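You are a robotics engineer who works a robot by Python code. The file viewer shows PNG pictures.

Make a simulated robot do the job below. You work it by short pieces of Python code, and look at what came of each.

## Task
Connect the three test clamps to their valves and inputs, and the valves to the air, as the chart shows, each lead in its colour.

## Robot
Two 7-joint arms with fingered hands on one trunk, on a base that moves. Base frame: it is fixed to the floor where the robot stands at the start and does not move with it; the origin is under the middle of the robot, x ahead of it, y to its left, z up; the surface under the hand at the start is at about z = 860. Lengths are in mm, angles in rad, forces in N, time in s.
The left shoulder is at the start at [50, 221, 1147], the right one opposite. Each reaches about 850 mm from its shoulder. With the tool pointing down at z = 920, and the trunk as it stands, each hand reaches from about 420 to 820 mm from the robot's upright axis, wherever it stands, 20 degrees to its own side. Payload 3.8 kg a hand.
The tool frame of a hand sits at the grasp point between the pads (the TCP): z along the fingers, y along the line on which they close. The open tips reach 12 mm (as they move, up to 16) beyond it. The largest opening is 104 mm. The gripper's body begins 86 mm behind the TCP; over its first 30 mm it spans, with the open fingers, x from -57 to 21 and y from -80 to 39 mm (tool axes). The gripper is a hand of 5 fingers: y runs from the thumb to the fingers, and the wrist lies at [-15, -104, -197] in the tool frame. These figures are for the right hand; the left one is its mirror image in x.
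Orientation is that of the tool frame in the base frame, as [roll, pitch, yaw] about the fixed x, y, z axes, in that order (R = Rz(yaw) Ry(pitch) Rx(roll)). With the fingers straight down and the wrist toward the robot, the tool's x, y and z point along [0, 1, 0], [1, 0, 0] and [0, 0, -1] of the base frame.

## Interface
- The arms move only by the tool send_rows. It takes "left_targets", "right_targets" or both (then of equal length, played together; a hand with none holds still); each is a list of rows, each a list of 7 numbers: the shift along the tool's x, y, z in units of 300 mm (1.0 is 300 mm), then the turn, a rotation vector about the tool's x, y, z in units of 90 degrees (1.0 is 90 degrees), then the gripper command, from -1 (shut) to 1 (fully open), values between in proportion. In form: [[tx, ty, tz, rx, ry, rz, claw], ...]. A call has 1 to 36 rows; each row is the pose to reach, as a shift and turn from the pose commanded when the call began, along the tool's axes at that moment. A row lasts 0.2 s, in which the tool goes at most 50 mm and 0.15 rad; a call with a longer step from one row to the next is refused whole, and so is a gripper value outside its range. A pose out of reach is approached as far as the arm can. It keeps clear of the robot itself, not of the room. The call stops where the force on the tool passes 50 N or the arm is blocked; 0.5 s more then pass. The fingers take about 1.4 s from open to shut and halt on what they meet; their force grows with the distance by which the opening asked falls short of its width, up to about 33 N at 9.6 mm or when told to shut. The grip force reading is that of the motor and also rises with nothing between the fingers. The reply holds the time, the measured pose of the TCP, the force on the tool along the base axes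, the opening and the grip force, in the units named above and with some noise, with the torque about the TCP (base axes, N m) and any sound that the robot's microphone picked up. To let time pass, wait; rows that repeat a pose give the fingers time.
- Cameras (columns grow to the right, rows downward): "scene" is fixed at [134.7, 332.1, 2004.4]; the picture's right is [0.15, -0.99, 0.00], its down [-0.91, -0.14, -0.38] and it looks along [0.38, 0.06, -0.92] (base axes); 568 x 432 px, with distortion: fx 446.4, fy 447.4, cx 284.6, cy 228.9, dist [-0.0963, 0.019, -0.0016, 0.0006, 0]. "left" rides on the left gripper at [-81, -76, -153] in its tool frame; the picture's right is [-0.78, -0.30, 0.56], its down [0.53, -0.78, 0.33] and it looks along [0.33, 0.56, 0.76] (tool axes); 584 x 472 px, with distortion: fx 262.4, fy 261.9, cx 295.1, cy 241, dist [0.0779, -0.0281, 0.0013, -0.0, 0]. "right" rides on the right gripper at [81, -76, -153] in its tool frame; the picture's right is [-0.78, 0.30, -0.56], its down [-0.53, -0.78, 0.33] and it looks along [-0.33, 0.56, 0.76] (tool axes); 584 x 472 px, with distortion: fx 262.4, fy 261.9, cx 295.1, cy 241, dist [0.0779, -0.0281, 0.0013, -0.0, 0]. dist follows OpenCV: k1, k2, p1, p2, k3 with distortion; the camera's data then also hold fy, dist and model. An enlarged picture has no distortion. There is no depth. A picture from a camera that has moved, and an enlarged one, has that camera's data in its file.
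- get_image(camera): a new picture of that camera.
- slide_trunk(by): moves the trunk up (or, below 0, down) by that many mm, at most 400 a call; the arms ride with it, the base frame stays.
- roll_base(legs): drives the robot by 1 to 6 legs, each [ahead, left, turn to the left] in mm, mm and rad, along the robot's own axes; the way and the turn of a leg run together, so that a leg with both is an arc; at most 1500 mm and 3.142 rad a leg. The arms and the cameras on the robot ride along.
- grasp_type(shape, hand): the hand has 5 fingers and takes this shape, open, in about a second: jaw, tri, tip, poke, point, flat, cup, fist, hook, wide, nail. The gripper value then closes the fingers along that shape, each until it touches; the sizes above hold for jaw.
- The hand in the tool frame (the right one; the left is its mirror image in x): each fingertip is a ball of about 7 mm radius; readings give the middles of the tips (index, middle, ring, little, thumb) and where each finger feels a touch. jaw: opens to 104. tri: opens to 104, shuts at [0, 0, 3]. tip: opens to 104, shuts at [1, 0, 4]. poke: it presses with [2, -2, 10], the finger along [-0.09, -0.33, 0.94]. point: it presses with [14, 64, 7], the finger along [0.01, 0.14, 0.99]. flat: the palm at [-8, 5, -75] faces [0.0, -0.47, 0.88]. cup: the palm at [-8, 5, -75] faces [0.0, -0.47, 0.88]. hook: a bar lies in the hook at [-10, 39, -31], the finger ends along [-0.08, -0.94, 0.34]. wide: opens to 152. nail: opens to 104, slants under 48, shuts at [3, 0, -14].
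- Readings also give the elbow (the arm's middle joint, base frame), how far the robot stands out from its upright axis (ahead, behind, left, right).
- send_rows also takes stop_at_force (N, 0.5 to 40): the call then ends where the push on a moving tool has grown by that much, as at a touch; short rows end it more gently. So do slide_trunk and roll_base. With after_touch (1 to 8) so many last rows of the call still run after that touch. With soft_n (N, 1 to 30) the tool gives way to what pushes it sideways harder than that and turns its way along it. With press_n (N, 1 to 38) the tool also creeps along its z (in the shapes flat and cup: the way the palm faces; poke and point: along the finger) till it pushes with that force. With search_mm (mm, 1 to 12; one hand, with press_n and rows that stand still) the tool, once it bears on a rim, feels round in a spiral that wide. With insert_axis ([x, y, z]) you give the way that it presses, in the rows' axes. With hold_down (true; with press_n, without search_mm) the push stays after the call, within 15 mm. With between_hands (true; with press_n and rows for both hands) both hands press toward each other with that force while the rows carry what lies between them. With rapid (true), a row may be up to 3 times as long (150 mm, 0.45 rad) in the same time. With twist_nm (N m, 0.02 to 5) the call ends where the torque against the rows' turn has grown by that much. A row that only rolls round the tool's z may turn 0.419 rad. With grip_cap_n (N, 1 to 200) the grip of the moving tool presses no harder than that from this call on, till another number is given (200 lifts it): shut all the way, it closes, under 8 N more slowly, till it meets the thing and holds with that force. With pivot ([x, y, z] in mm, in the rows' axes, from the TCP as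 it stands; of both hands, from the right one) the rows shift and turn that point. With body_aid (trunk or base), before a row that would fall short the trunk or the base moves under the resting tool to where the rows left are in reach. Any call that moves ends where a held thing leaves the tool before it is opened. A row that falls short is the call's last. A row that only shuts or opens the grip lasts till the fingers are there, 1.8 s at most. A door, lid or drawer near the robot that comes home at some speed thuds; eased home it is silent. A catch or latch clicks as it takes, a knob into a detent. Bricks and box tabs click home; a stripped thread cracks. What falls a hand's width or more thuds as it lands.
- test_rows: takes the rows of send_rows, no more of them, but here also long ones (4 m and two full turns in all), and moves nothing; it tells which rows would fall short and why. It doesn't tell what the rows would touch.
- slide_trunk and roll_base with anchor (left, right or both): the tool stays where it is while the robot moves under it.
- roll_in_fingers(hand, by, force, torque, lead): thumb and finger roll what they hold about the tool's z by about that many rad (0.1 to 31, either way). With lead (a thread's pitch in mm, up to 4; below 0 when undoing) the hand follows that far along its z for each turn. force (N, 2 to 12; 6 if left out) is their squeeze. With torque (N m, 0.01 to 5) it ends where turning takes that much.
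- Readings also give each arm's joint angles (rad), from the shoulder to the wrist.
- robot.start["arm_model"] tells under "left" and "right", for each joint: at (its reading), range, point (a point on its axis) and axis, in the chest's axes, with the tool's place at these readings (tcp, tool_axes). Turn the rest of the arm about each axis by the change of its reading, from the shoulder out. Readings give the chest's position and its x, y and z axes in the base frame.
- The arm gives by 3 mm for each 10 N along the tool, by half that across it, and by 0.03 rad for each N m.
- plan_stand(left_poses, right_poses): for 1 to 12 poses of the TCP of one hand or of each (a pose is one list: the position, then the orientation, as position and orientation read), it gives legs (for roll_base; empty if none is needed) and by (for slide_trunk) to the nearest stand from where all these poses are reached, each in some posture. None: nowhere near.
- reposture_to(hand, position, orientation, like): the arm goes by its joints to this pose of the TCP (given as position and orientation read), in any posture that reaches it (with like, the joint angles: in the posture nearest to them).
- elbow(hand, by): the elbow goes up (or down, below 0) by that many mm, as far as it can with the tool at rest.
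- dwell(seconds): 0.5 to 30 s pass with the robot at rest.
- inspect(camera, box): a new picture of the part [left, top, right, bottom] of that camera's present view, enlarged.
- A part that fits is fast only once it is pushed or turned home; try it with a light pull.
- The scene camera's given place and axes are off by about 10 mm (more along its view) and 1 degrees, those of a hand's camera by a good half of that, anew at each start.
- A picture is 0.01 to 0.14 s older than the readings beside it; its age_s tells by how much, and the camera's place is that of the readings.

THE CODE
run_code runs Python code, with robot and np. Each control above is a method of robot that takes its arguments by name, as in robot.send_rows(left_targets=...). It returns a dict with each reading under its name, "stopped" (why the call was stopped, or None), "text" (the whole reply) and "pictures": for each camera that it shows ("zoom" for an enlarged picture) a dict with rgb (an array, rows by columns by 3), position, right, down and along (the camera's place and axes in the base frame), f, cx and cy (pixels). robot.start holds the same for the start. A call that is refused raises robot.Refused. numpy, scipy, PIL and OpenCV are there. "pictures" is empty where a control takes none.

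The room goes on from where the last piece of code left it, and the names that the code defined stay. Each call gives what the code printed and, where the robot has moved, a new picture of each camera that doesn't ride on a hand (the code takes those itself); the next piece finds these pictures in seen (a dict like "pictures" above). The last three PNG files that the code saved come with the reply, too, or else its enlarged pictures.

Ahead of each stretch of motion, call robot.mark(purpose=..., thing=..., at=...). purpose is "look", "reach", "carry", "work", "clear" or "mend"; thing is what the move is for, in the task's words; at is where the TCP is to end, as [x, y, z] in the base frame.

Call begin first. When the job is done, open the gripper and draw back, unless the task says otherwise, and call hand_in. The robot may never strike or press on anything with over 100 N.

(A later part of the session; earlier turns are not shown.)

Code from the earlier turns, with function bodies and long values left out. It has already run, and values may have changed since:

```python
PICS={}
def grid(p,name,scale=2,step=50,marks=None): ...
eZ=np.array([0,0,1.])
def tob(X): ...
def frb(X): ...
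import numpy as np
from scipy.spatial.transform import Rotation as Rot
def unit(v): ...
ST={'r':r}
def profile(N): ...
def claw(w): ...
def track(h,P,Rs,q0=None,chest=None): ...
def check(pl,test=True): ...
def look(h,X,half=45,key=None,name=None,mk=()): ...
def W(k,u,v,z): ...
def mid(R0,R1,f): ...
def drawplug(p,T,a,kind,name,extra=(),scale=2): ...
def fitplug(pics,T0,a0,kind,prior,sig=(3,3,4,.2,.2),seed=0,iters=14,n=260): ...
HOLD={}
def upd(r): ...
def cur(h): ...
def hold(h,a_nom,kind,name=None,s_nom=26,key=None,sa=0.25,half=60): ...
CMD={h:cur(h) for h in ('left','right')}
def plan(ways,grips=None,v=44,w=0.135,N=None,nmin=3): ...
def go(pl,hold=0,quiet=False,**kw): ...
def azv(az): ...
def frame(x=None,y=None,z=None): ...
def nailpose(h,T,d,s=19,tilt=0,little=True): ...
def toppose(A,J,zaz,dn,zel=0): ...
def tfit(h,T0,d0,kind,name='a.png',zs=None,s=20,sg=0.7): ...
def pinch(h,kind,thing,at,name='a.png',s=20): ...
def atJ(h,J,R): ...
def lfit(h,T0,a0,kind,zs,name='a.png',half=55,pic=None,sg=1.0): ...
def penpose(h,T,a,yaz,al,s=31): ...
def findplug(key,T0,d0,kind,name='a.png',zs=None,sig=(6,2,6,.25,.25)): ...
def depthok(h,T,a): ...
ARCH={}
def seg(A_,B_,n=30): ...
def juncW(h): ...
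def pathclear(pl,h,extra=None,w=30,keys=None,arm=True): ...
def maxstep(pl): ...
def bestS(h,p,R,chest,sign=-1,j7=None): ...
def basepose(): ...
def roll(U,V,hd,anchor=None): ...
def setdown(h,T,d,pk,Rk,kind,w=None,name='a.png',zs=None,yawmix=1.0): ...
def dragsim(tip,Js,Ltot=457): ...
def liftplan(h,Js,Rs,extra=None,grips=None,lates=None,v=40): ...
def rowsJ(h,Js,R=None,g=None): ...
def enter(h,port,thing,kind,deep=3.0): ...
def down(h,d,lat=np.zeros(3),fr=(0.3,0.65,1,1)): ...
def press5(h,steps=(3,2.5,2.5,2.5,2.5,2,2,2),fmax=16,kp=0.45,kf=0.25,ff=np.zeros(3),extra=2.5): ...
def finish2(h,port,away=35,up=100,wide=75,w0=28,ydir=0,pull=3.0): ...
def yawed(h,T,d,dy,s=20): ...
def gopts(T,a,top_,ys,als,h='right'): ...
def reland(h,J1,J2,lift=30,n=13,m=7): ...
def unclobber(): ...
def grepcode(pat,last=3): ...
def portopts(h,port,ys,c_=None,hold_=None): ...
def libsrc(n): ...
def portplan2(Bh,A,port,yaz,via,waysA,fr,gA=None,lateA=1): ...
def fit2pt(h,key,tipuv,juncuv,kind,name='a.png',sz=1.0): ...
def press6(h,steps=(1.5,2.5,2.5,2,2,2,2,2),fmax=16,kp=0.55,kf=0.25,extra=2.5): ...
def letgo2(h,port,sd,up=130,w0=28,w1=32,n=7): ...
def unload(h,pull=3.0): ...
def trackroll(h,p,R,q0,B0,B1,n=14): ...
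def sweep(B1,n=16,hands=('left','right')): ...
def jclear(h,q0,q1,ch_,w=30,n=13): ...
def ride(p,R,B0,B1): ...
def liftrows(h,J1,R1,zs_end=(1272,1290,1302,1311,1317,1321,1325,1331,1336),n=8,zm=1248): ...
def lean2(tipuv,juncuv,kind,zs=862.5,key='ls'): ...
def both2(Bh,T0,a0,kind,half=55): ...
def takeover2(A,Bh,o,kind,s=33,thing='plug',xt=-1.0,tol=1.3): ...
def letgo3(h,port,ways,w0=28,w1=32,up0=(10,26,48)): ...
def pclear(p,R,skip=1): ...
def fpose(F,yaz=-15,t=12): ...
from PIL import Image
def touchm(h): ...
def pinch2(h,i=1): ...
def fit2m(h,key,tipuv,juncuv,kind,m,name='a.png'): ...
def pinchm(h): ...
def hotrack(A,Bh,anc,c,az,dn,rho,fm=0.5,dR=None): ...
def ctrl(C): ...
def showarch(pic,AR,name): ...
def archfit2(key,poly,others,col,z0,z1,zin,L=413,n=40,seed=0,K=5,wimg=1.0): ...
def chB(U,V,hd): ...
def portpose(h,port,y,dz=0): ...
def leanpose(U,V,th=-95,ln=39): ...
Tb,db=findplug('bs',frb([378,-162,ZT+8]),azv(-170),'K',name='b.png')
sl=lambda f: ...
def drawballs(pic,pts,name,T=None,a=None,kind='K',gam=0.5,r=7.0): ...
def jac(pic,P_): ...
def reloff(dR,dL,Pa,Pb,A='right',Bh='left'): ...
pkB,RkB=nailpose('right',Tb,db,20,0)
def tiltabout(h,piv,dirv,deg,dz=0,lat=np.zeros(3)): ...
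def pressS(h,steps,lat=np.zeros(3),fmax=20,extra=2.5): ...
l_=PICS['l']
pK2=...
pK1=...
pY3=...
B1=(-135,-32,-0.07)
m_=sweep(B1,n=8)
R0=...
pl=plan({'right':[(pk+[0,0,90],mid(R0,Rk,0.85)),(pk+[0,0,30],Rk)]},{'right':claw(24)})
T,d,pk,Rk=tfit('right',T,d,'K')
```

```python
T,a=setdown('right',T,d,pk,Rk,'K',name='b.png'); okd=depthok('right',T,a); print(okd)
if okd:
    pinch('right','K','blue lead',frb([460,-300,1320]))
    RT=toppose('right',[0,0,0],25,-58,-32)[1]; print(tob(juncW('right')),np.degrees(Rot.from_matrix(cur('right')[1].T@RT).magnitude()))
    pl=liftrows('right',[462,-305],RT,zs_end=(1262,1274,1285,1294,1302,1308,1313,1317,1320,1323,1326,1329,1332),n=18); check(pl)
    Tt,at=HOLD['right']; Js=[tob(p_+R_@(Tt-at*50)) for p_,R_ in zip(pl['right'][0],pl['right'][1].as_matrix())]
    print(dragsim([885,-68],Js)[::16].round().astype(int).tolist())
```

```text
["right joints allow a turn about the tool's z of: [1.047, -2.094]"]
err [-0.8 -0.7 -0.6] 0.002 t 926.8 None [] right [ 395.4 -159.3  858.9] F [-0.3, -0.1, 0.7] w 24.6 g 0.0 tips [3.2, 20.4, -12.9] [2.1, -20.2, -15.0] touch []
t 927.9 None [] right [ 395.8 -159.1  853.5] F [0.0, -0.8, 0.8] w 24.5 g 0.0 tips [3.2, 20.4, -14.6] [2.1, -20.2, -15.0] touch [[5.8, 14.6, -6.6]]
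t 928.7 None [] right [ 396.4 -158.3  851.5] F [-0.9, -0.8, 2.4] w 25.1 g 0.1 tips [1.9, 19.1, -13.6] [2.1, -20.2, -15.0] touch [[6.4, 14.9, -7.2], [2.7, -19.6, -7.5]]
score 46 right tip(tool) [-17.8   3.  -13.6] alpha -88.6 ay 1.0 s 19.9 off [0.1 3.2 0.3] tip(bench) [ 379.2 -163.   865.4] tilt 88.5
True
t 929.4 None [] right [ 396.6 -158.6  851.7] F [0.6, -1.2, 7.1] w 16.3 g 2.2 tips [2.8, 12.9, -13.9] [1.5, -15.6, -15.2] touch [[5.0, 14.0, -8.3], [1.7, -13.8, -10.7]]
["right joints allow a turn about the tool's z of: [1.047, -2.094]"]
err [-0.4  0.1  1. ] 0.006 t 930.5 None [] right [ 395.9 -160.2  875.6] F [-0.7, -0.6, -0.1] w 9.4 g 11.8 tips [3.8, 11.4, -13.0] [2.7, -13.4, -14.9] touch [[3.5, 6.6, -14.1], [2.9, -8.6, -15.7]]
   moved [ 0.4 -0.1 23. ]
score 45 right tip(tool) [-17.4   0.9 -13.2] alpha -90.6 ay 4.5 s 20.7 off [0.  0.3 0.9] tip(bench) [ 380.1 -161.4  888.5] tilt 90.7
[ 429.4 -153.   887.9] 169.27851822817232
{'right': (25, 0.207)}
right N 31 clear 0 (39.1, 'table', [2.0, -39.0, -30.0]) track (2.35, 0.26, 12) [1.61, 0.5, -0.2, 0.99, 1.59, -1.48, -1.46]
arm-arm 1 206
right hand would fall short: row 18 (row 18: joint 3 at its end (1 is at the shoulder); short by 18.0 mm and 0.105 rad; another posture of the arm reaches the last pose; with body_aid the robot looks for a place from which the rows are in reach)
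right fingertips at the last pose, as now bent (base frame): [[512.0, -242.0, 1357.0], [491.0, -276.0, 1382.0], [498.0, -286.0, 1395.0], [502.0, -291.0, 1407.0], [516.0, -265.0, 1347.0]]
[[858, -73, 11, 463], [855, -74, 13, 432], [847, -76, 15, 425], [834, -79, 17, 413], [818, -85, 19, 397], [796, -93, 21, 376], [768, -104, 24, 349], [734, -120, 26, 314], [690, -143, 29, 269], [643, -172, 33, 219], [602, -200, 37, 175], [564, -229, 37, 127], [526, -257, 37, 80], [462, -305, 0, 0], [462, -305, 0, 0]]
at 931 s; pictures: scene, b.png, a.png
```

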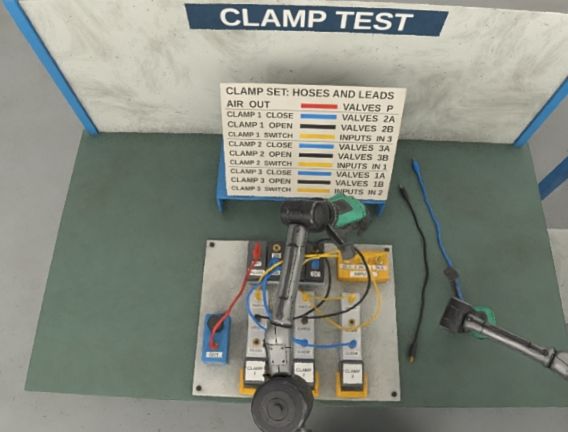

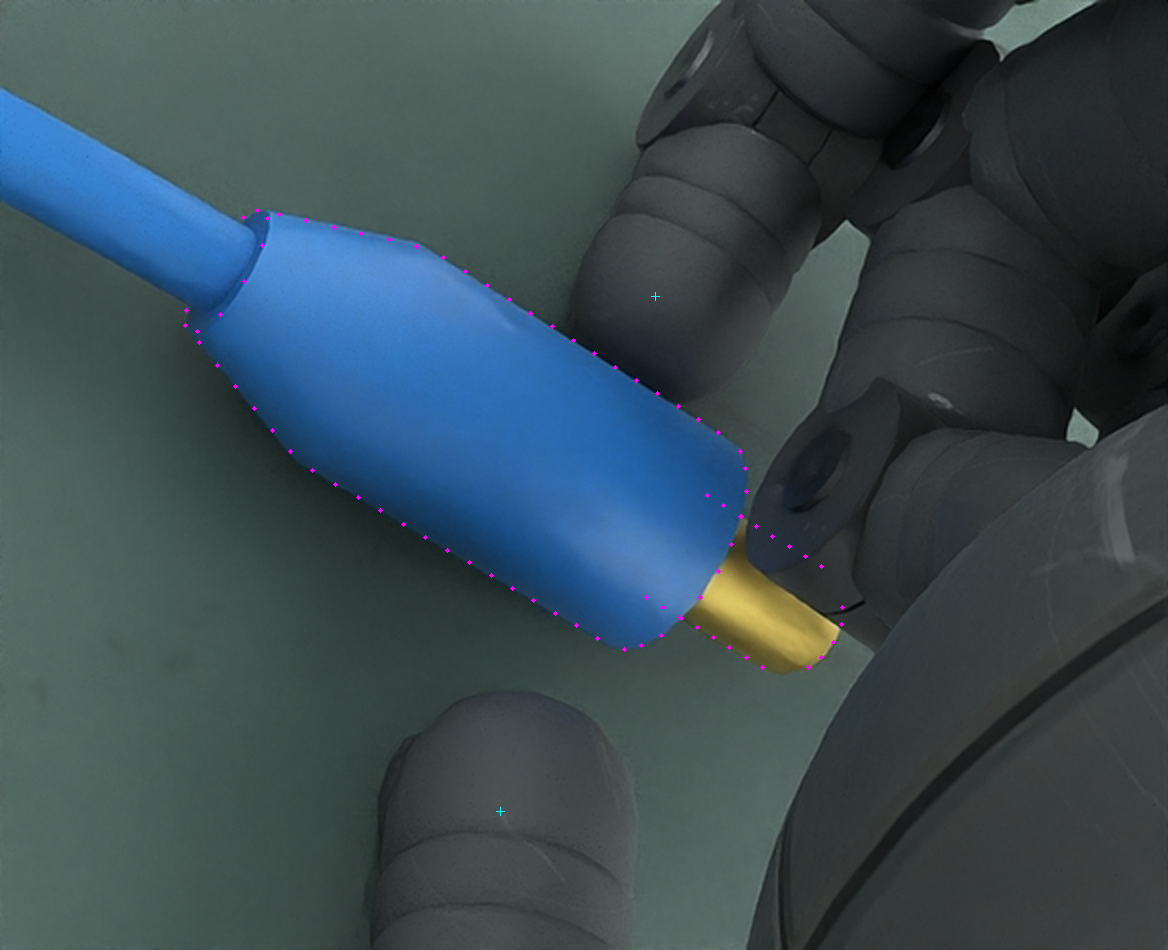

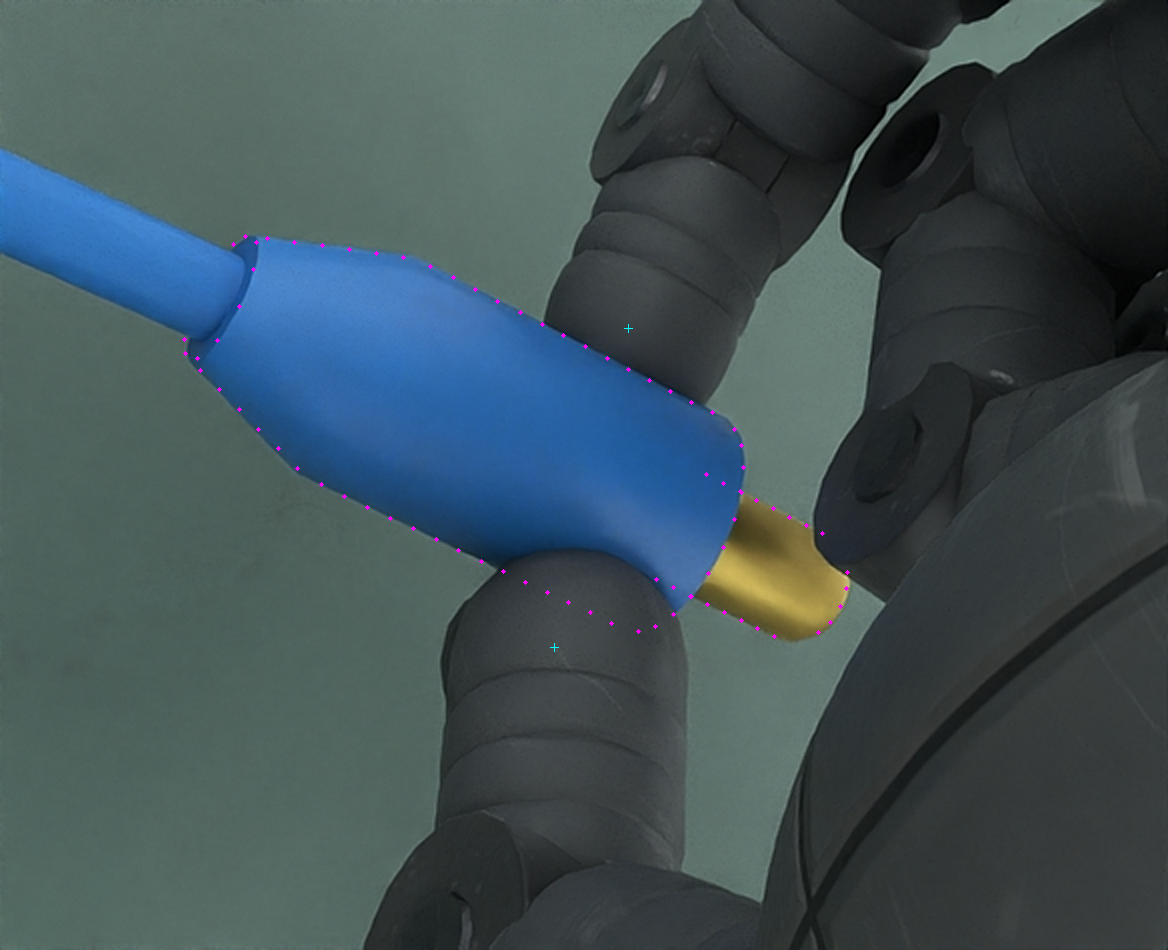

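```python
Rd=lambda y: frame(z=-eZ,y=azv(y))
Js=[[430,-175,965],[436,-215,1060],[448,-260,1160],[458,-295,1240]]
Rs=[Rd(-58),mid(Rd(-18),RT,0.18),mid(Rd(0),RT,0.52),mid(Rd(0),RT,0.84)]
pl=liftplan('right',Js,Rs,v=34); check(pl); Q,info=track('right',*pl['right'][:2]); print(Q[::3].round(1).tolist())
Tt,at=HOLD['right']; print([(round(np.degrees(np.arctan2(*tob(-R_@at)[[1,0]]))),round(np.degrees(np.arcsin((R_@at)[2])))) for R_ in pl['right'][1].as_matrix()[::3]])
```

```text
right N 24 clear 0 (41.2, 'table', [2.0, -39.0, -30.0]) track (1.11, 0.34, 54) [1.49, 0.93, -0.76, 1.39, 1.94, -0.98, -1.18]
arm-arm 0 208
every row is in reach
right fingertips at the last pose, as now bent (base frame): [[511.0, -237.0, 1262.0], [489.0, -268.0, 1290.0], [496.0, -279.0, 1302.0], [500.0, -285.0, 1313.0], [509.0, -260.0, 1251.0]]
[[1.8, 0.2, -2.1, 1.3, 1.5, -1.7, 2.5], [1.9, 0.4, -2.0, 1.6, 1.3, -1.6, 2.2], [1.9, 0.6, -1.8, 1.8, 1.1, -1.6, 1.8], [1.8, 0.8, -1.7, 1.9, 0.9, -1.4, 1.4], [1.7, 1.0, -1.5, 1.9, 0.9, -1.2, 0.9], [1.6, 1.0, -1.2, 1.8, 1.1, -1.0, 0.3], [1.5, 1.0, -1.0, 1.7, 1.5, -0.8, -0.3], [1.5, 1.0, -0.8, 1.5, 1.9, -0.9, -1.0]]
[(11, 0), (32, 1), (54, 1), (76, 2), (97, 6), (116, 12), (132, 23), (146, 36)]
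at 931 s; pictures: scene
```

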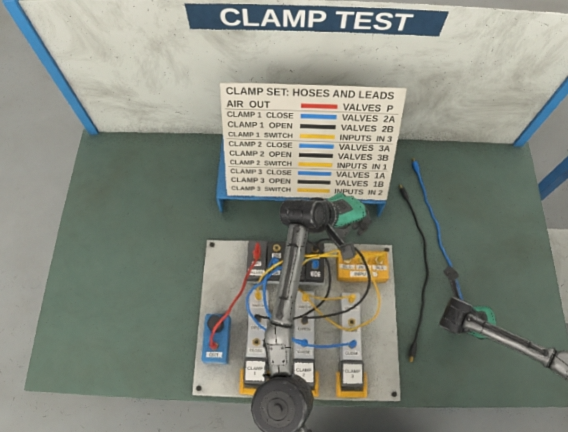

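```python
Jz=[[459,-298,1254],[460,-301,1266],[461,-303,1277],[462,-305,1287],[462,-305,1295],[462,-305,1302],[462,-305,1308],[462,-305,1313],[462,-305,1317],[462,-305,1320],[462,-305,1323],[462,-305,1326],[462,-305,1329],[462,-305,1332]]
PR=[atJ('right',J,mid(Rs[-1],RT,min(1,(i+1)/8))) for i,J in enumerate(Jz)]
P_,R_,g_=pl['right']; P_=P_[:-1]; R_=R_[:-1]
pl2={'right':(np.r_[P_,[p for p,_ in PR]],Rot.concatenate([R_,Rot.from_matrix([R for _,R in PR])]),np.full(len(P_)+len(PR),-1.))}; print(maxstep(pl2),len(pl2['right'][0])); check(pl2,False)
go(pl2); print(tob(juncW('right')))
z=look('scene',frb([520,-230,880]),80,'sr'); grid(z,'a.png')
hold('right',HOLD['right'][1],'K','b.png',s_nom=21)
```

```text
{'right': (24, 0.13)} 37
right N 37 clear 0 (41.2, 'table', [2.0, -39.0, -30.0]) track (1.18, 0.34, 39) [1.73, 0.71, -0.68, 0.99, 2.02, -1.28, -1.51]
arm-arm 0 208
["right joints allow a turn about the tool's z of: [0.873, -0.524]"]
err [-0.6  1.9  3.6] 0.004 t 939.2 None [] right [ 492.6 -308.2 1347.9] F [0.0, -0.5, -0.7] w 10.0 g 11.7 tips [3.0, 11.1, -13.7] [4.9, -13.6, -15.0] touch [[1.9, 7.0, -14.4], [4.6, -8.9, -14.9]]
[ 462.6 -306.9 1328.5]
score 44 right tip(tool) [-17.4  -0.5 -14.9] alpha -97.4 ay 0.2 s 21.2 off [-0.3  0.6  2.2] tip(bench) [ 492.2 -320.1 1366.5] tilt 141.4
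at 940 s; pictures: scene, a.png, b.png
```

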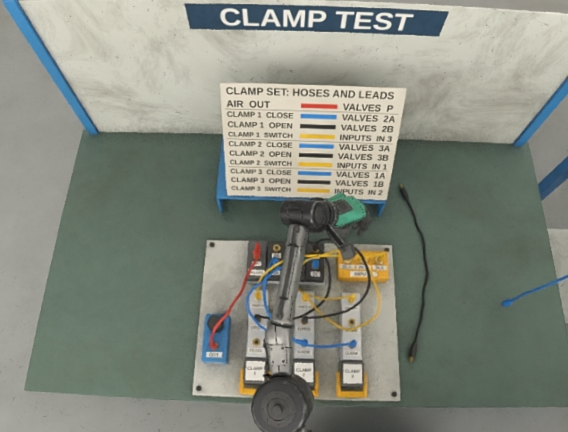

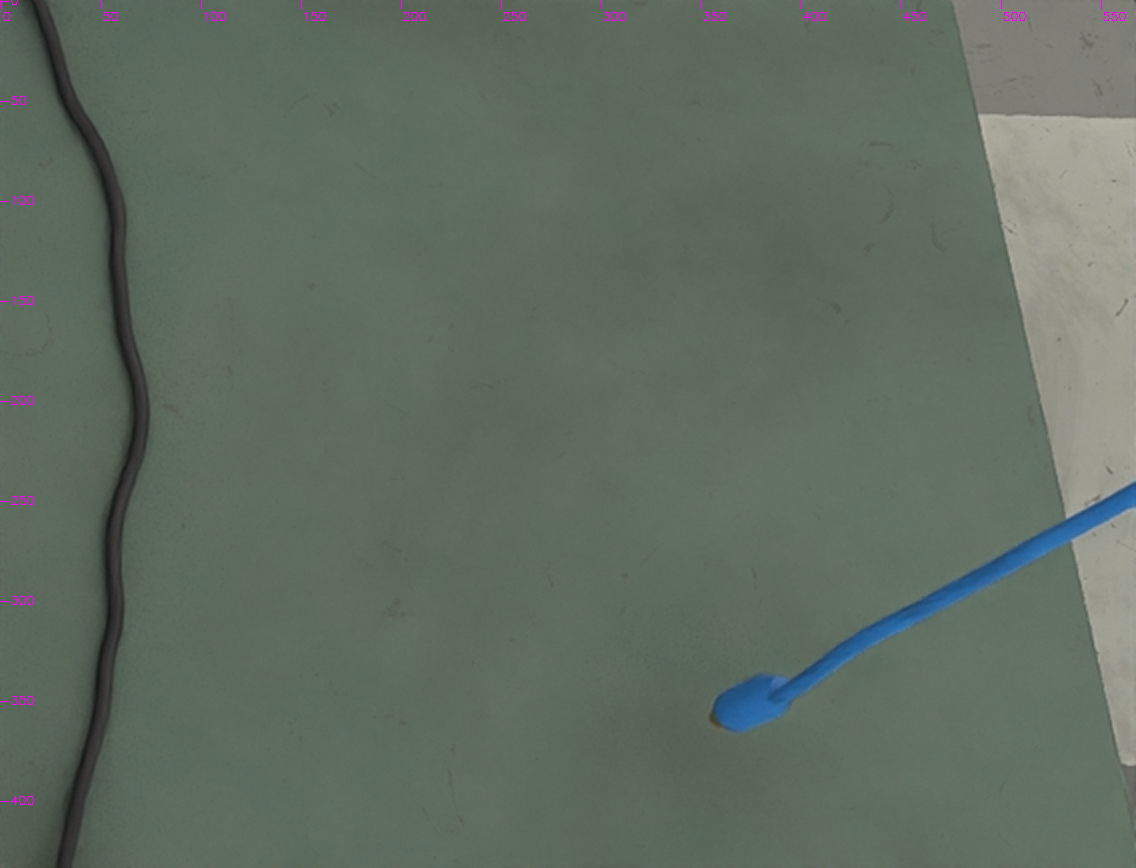

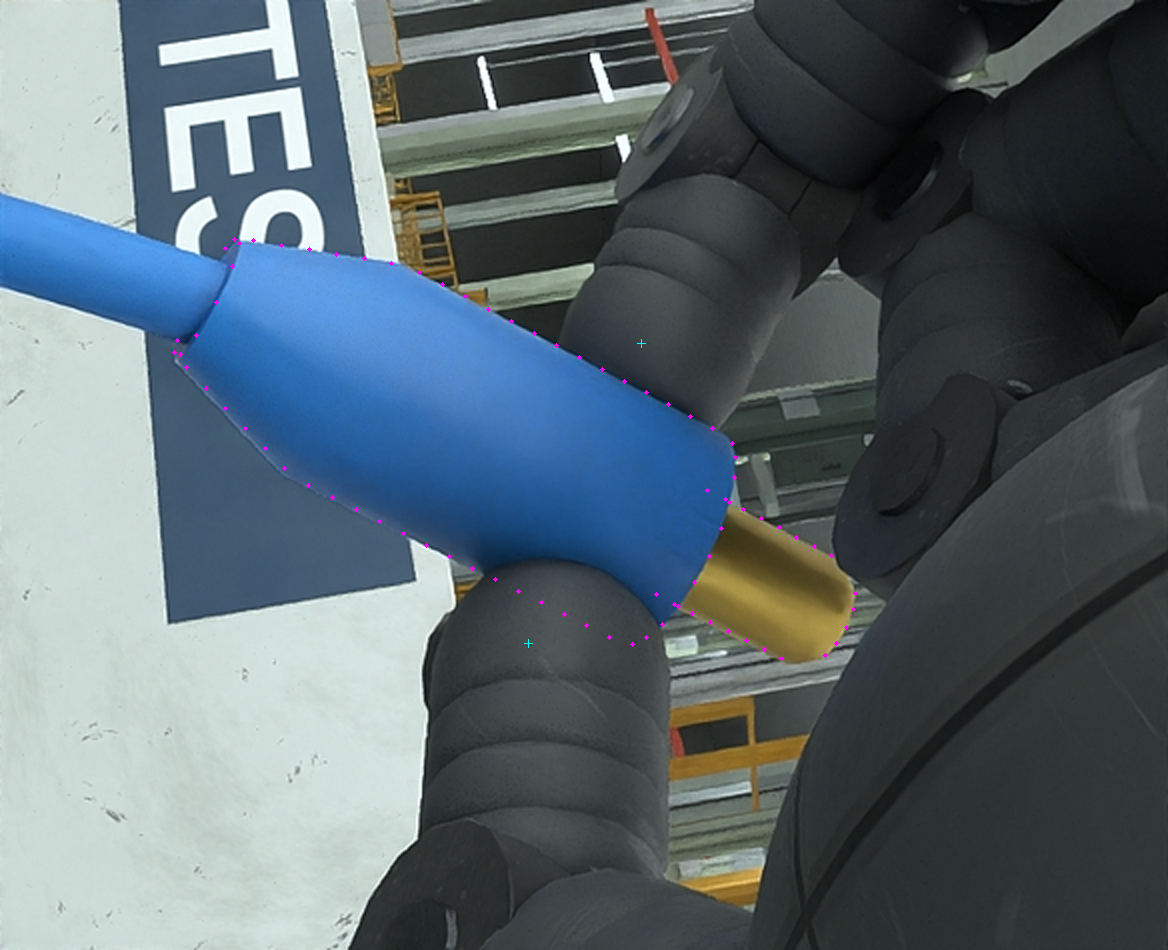

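```python
J0=tob(juncW('right')); print(J0)
Js=[[462,-306,1323],[462,-306,1317],[462,-305,1313],[462,-302,1311],[462,-296,1310.5],[463,-286,1310],[463,-274,1310],[464,-261,1310],[464,-248,1310],[465,-237,1310],[465,-230,1310],[465,-226,1310],[465,-226,1310]]
go(rowsJ('right',Js)); print(tob(juncW('right')))
ims=[]
for i in range(3):
    z=look('scene',frb([435,-240,885]),26,'ls'); ims.append(z['rgb'])
    if i<2: upd(robot.dwell(seconds=0.5))
Image.fromarray(np.hstack(ims)).save('b.png'); grid(z,'a.png')
```

```text
[ 465.8 -303.5 1327.5]
["right joints allow a turn about the tool's z of: [0.698, -1.745]"]
err [ 0.2  3.2 -0.2] 0.001 t 945.8 None [] right [ 491.5 -233.7 1329.7] F [-0.1, 0.1, 0.0] w 10.2 g 12.1 tips [3.0, 11.1, -13.7] [2.6, -14.1, -15.3] touch [[2.8, 7.4, -14.3], [2.3, -9.4, -14.5]]
[ 464.8 -229.2 1310.2]
at 947 s; pictures: scene, b.png, a.png
```

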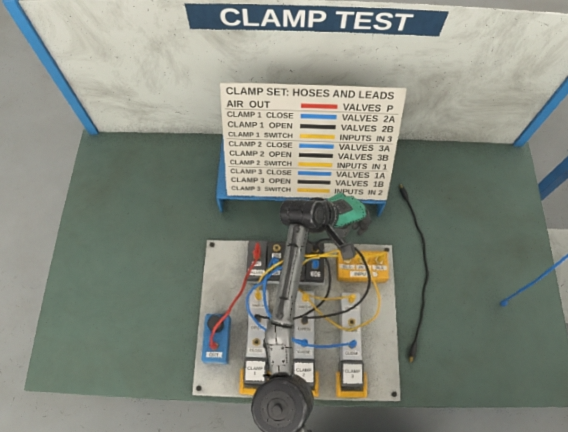

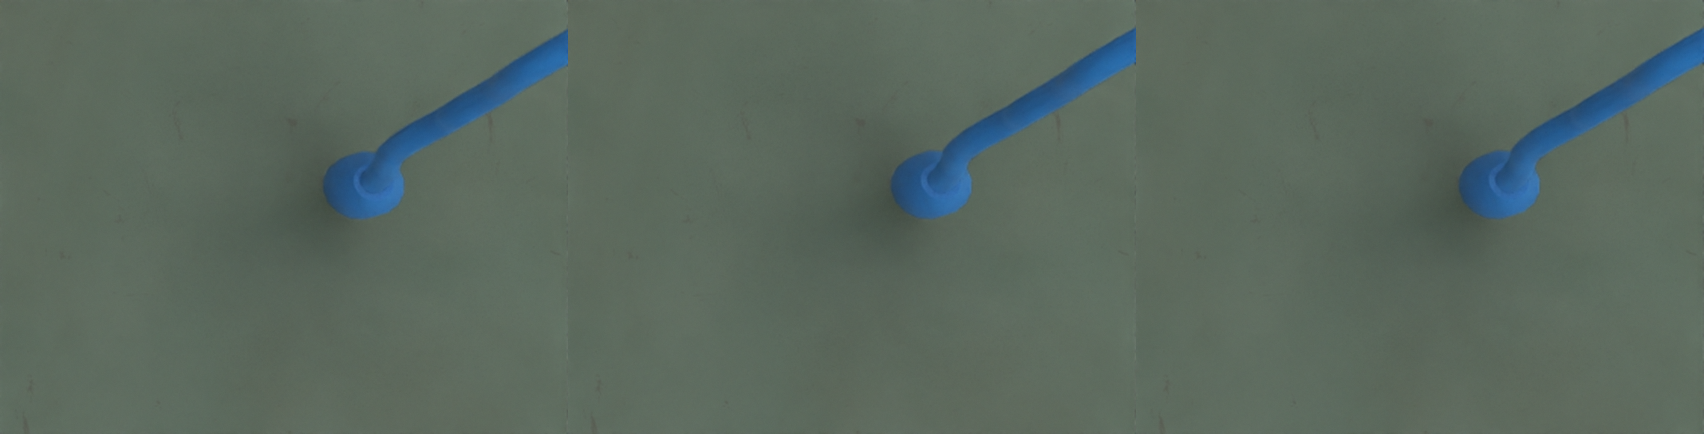

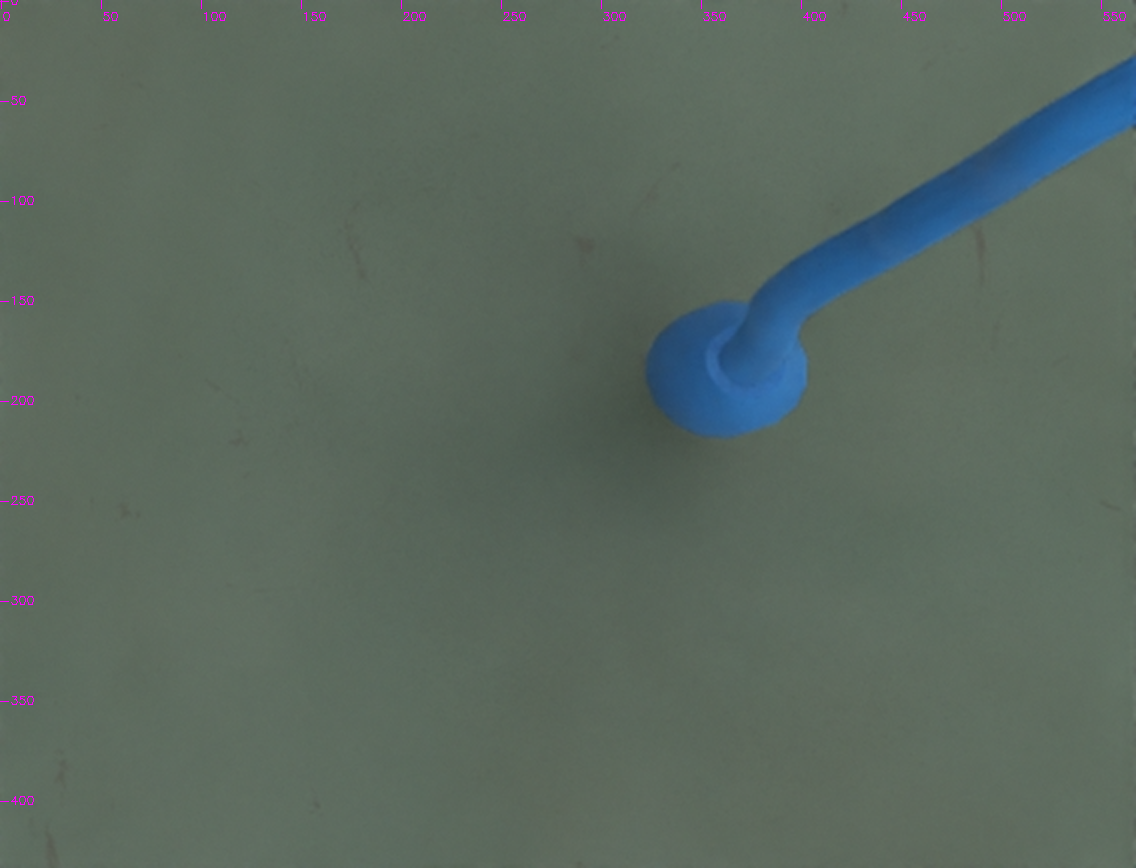

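```python
J=W('ls',741,358,908); F_=W('ls',713,370,875); a0=unit(F_-J); T0=J+a0*50
T,a,sc,sd=fitplug([PICS['ls']],T0,a0,'K',lambda T,a:[(T[2]-862.5)/1.0]+list((a-a0)/0.2),sig=(3,3,2,.12,.12)); print(tob(T),tob(a*100),sc,'lean %.0f toward %.0f'%(np.degrees(np.arccos(-a[2])),np.degrees(np.arctan2(*tob(a)[[1,0]]))))
J0=tob(juncW('right')); J1=J0+[7,12,-6]; f=np.r_[profile(5)[0],1]
go(rowsJ('right',[J0+(J1-J0)*x for x in f])); print(tob(juncW('right')))
ims=[]
for i in range(2):
    upd(robot.dwell(seconds=0.5)); z=look('scene',frb([440,-240,885]),26,'ls'); ims.append(z['rgb'])
Image.fromarray(np.hstack(ims)).save('b.png'); grid(z,'a.png')
```

```text
[ 449.5 -269.4  862.5] [ 18.7 -35.6 -91.6] 26.357771298325858 lean 24 toward -62
["right joints allow a turn about the tool's z of: [0.698, -1.571]"]
err [-0.  -0.2 -1. ] 0.001 t 948.2 None [] right [ 498.  -219.4 1324.1] F [-0.1, 0.4, 0.0] w 10.2 g 12.3 tips [3.0, 11.1, -13.7] [2.6, -14.1, -15.3] touch [[2.8, 6.4, -14.3], [2.7, -9.8, -14.7]]
[ 472.1 -213.8 1305. ]
at 950 s; pictures: scene, b.png, a.png
```

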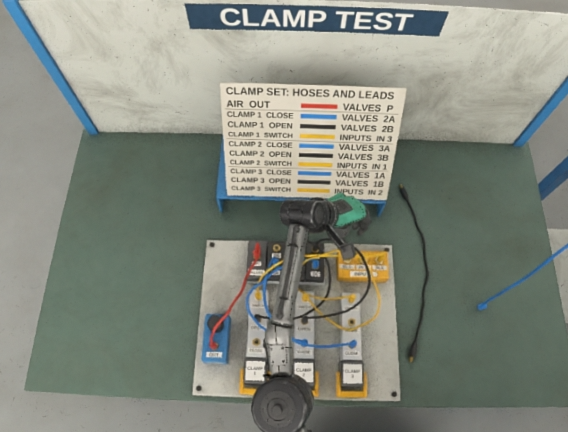

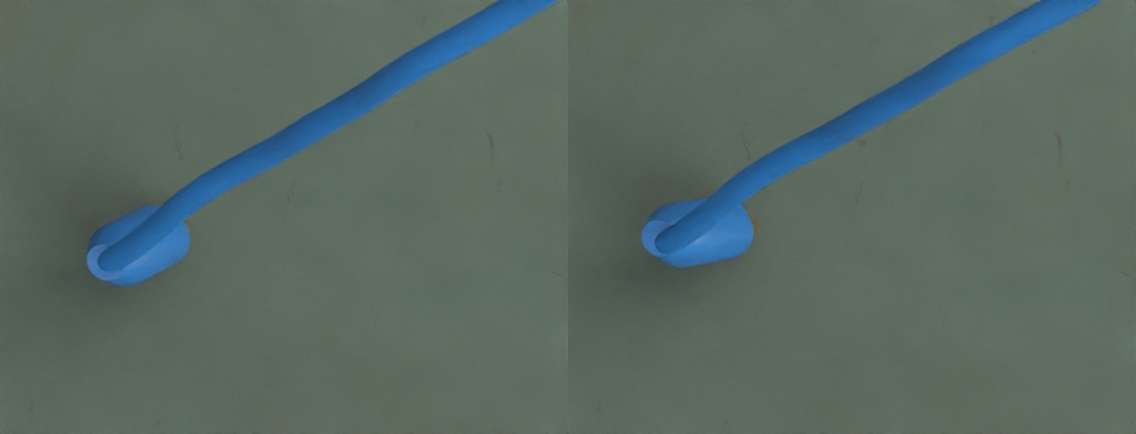

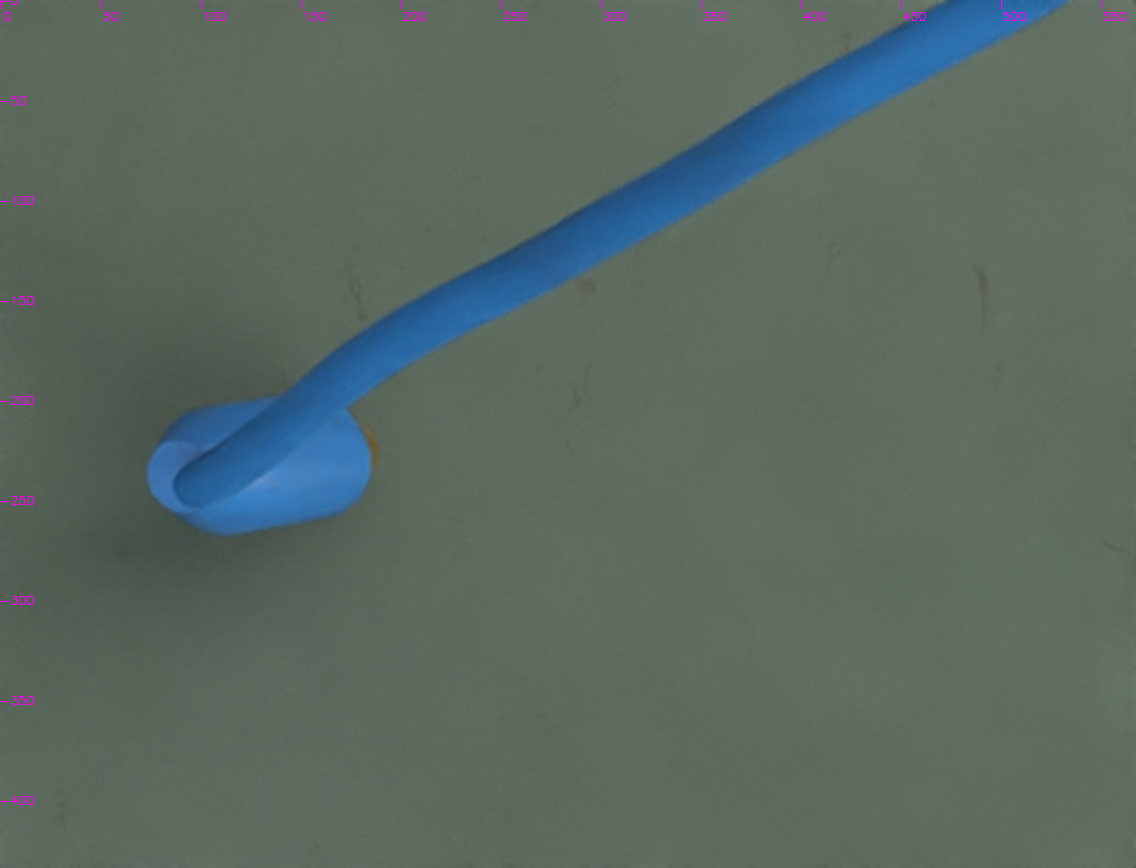

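```python
T0,a0=lean2((345,450),(183,477),'K',zs=863.3)
T,a,sc,sd=fitplug([PICS['ls']],T0,a0,'K',lambda T,a:[(T[2]-863.3)/1.0]+list((a-a0)/0.2),sig=(3,3,2,.12,.12)); th=np.degrees(np.arctan2(*tob(a)[[1,0]])); print(tob(T),tob(a*100),sc,'lean %.0f toward %.0f'%(np.degrees(np.arccos(-a[2])),th)); drawplug(PICS['ls'],T,a,'K','a.png')
gopts(T,a,juncW('right'),[0,15,30],[3.5],h='left')
pg,Rg=penpose('left',T,a,20,4); pp=pg+Rg@[26,0,-24]; print(tob(pg),tob(pp))
p0,R0=CMD['left']; sl=lambda f: mid(R0,Rg,f)
ways=[(frb([520,70,1105]),sl(0.3)),(frb([465,-70,1025]),sl(0.8)),(pp+frb([0,20,36]),Rg),(pp,Rg)]
pl=plan({'left':ways},{'left':claw(36)})
check(pl); cab=seg(T-a*52,juncW('right'),60)[4:]; pathclear(pl,'left',cab,36)
```

```text
[ 443.7 -222.1  863.3] [ 432.1 -186.2  896.2] [ 23.3 -71.7 -65.7] lean 49 toward -72
[ 443.9 -222.4  863.3] [ 23.1 -72.2 -65.2] 30.848726817625806 lean 49 toward -72
0 3.5 (0.64, 144, 92) 15 (22.3, 'table') pre (18.7, 'table') (0.54, 121, 90)
15 3.5 (0.64, 157, 94) 18 (20.6, 'table') pre (16.6, 'table') (0.58, 136, 95)
30 3.5 (0.62, 168, 101) 22 (18.6, 'table') pre (14.8, 'table') (0.6, 146, 97)
[ 435.4 -198.2  885.6] [ 424.  -164.7  884.1]
left N 15 clear 14 (18.8, 'table', [45.0, 18.0, -52.0]) track (1.13, 0.33, 69) [1.09, 0.39, -1.35, 1.67, 0.22, -1.01, 2.13]
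arm-arm 8 210
every row is in reach
left fingertips at the last pose, as now bent (base frame): [[464.0, -112.0, 888.0], [458.0, -101.0, 875.0], [409.0, -65.0, 907.0], [403.0, -55.0, 903.0], [420.0, -126.0, 883.0]]
[[28, 99, 338, 0.39, 156], [30, 99, 317, 0.53, 156], [38, 99, 288, 0.7, 161], [55, 99, 259, 0.85, 169], [74, 99, 231, 0.98, 174], [79, 99, 206, 1.06, 179], [80, 99, 182, 0.95, 150], [78, 99, 157, 0.86, 128], [79, 99, 125, 0.78, 118], [93, 99, 93, 0.72, 116], [93, 99, 69, 0.69, 106], [103, 83, 50, 0.69, 104], [122, 48, 32, 0.71, 103], [134, 26, 33, 0.67, 96], [138, 19, 36, 0.63, 94]]
at 950 s; pictures: scene, a.png
```

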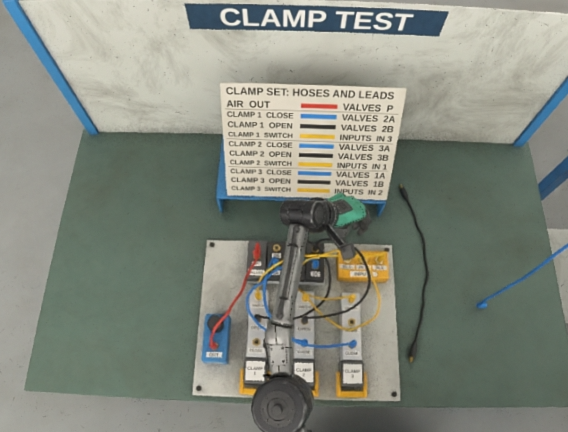

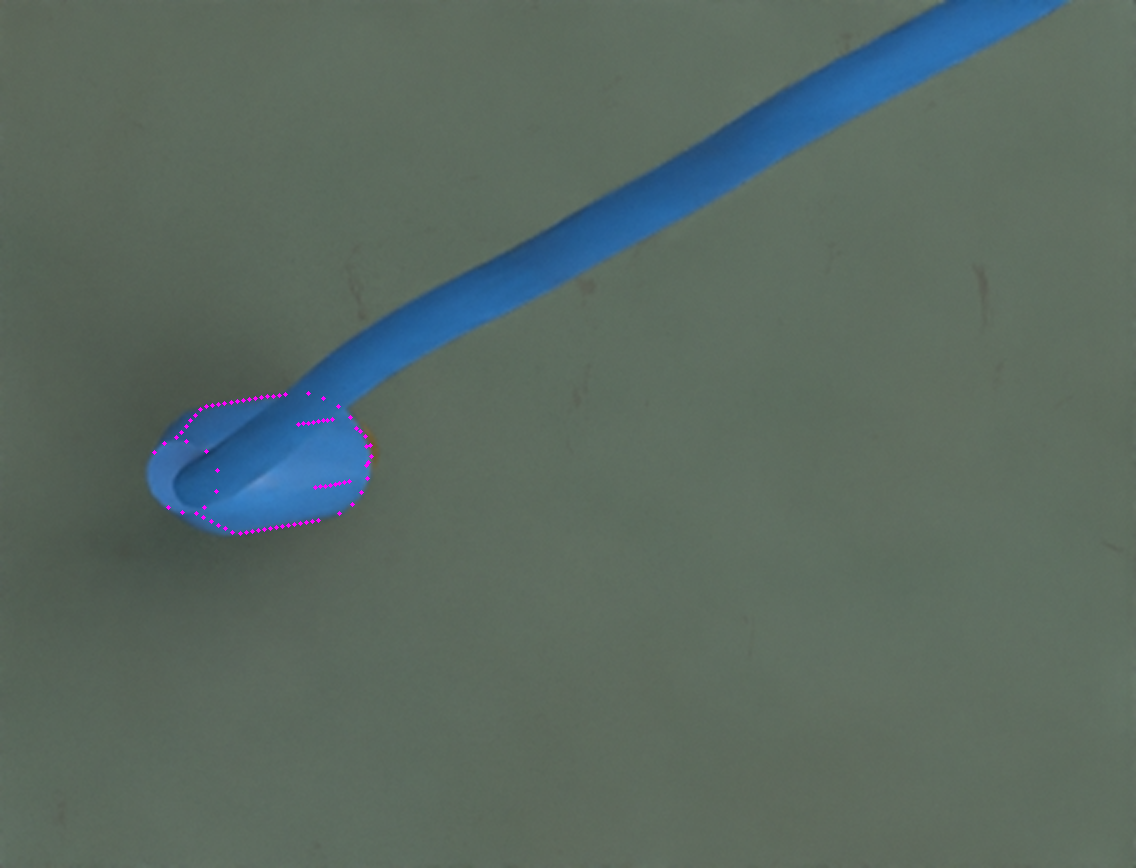

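```python
a_=azv(-75)*np.sin(np.radians(43))-eZ*np.cos(np.radians(43))
pg,Rg=penpose('left',T,a_,22,4); pp=pg+Rg@[25,0,-26]
ways=[(frb([520,70,1108]),sl(0.3)),(frb([465,-70,1025]),sl(0.8)),(pp+frb([0,20,36]),Rg),(pp,Rg)]
pl=plan({'left':ways},{'left':claw(36)})
N=len(pl['left'][0]); f=np.minimum(1,(np.arange(N)+1)/6.); f=f*f*(3-2*f); pR,RR=CMD['right']
pl['right']=(pR+np.outer(f,[0,0,4.5]),Rot.from_matrix([RR]*N),np.full(N,-1.)); check(pl,False)
robot.mark(purpose='reach',thing='lower plug of the blue lead',at=[float(x) for x in pg])
r=go(pl,hold=1)
ims=[]
for i in range(3):
    z2=look('left',T-a_*28,70,'lf'); ims.append(z2['rgb'])
    if i<2: upd(robot.dwell(seconds=0.5+0.1*i))
Image.fromarray(np.hstack(ims)).save('b.png'); grid(z2,'a.png')
```

```text
left N 14 clear 13 (33.9, 'table', [9.5, 36.27272727272727, -24.0]) track (1.06, 0.42, 63) [1.07, 0.32, -1.23, 1.63, 0.33, -1.15, 1.92]
right N 14 clear 0 (99.0, 'table', [2.0, 15.0, -14.0]) track (0.0, 0.46, 72) [1.94, 0.81, -1.28, 1.21, 2.41, -0.89, -1.52]
arm-arm 8 195
["left joints allow a turn about the tool's z of: [2.967, -1.92]", "right joints allow a turn about the tool's z of: [0.698, -1.222]"]
err [ 2.5  2.3 -1.9] 0.007 t 953.4 None [] left [ 424.2 -169.8  894.8] F [0.2, -0.5, 0.0] w 34.7 g 0.1 tips [-9.3, 24.6, 3.5] [-0.4, -24.8, 3.2] touch []
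err [ 1.6  0.5 -3. ] 0.002 t 953.4 None [] right [ 498.  -219.4 1329.8] F [-0.8, 0.1, -0.3] w 10.2 g 11.8 tips [3.0, 11.1, -13.7] [2.6, -14.1, -15.3] touch [[2.5, 6.8, -13.9], [3.2, -8.9, -15.2]]
at 955 s; pictures: scene, b.png, a.png
```

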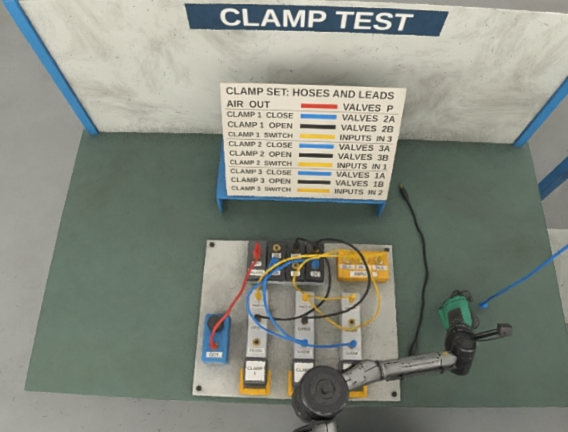

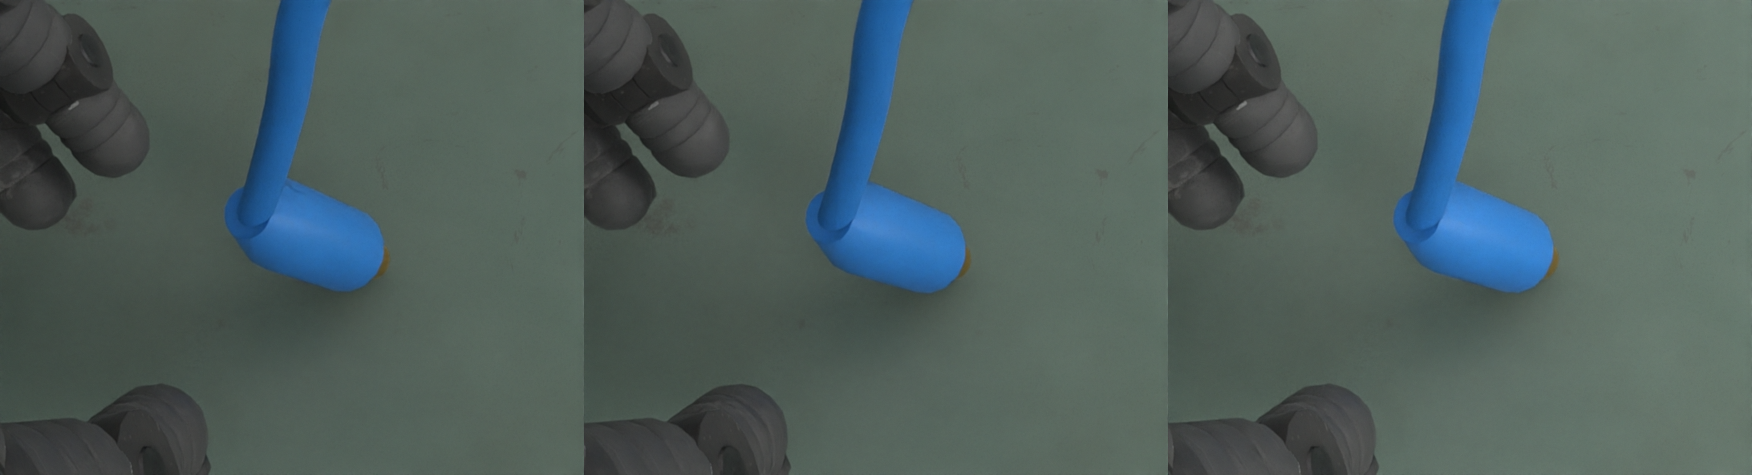

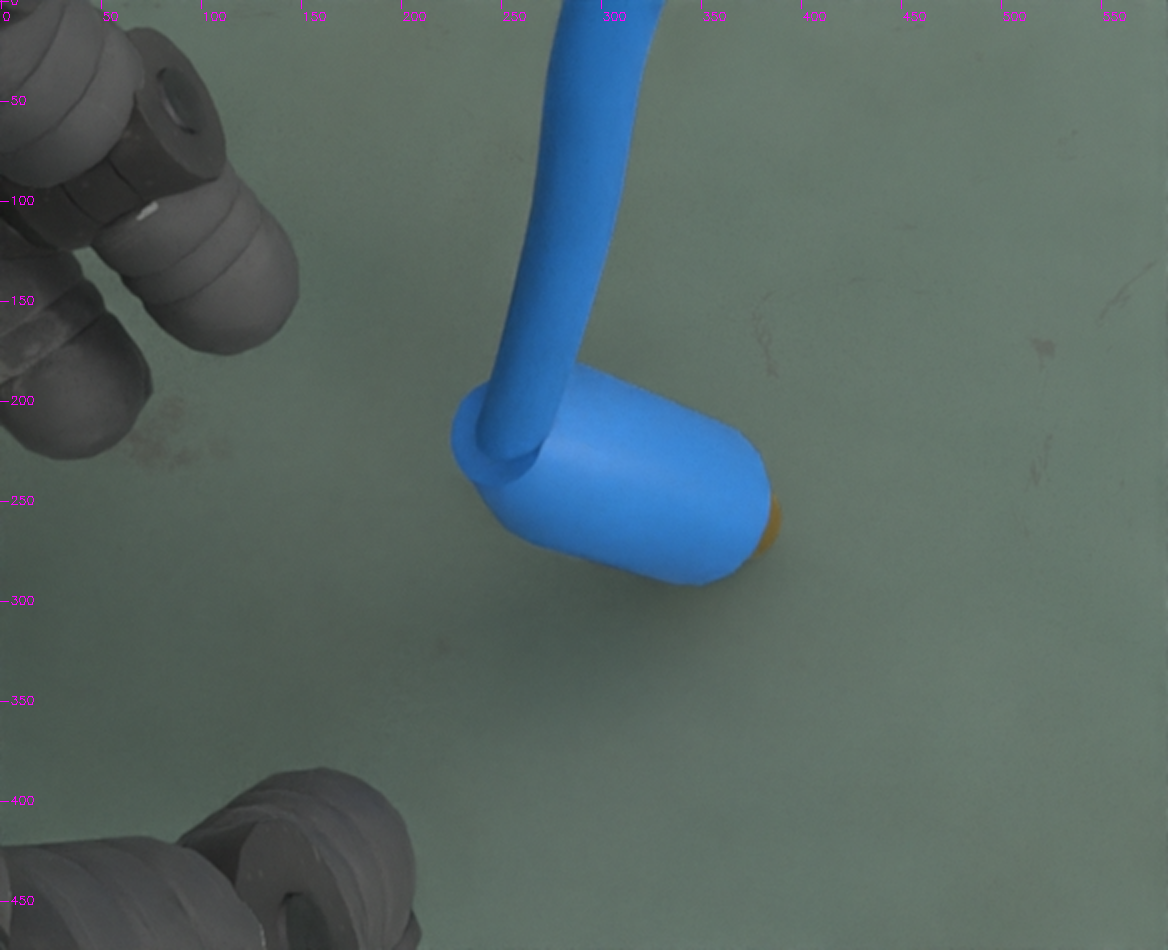

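```python
import inspect
T0,a0=lean2((742,522),(498,435),'K',zs=863.3,key='lf'); T,a=lfit('left',T0,a0,'K',863.3,pic=PICS['lf'],name='b.png')
print(T,a, np.degrees(np.arctan2(a[1],a[0])), np.degrees(np.arcsin(a[2])))
```

```text
[ 444.9 -223.1  863.3] [ 434.2 -191.9  901. ] [ 21.5 -62.3 -75.3] lean 41 toward -71
plug [ 445.2 -223.1  863.3] axis [ 21.3 -62.3 -75.2] lean 41 toward -71 score 36
left tip(tool) [-26.    5.   60.8] alpha 2.2 ay 2.7 s 58.5 off [-23.4   2.6  -1. ] tip(bench) [ 445.2 -223.1  863.3] tilt 41.2
[ 469.  -167.6  863.3] [ 0.3 -0.6 -0.8] -64.21906656208397 -48.80475107697492
at 955 s; pictures: a.png, b.png
```

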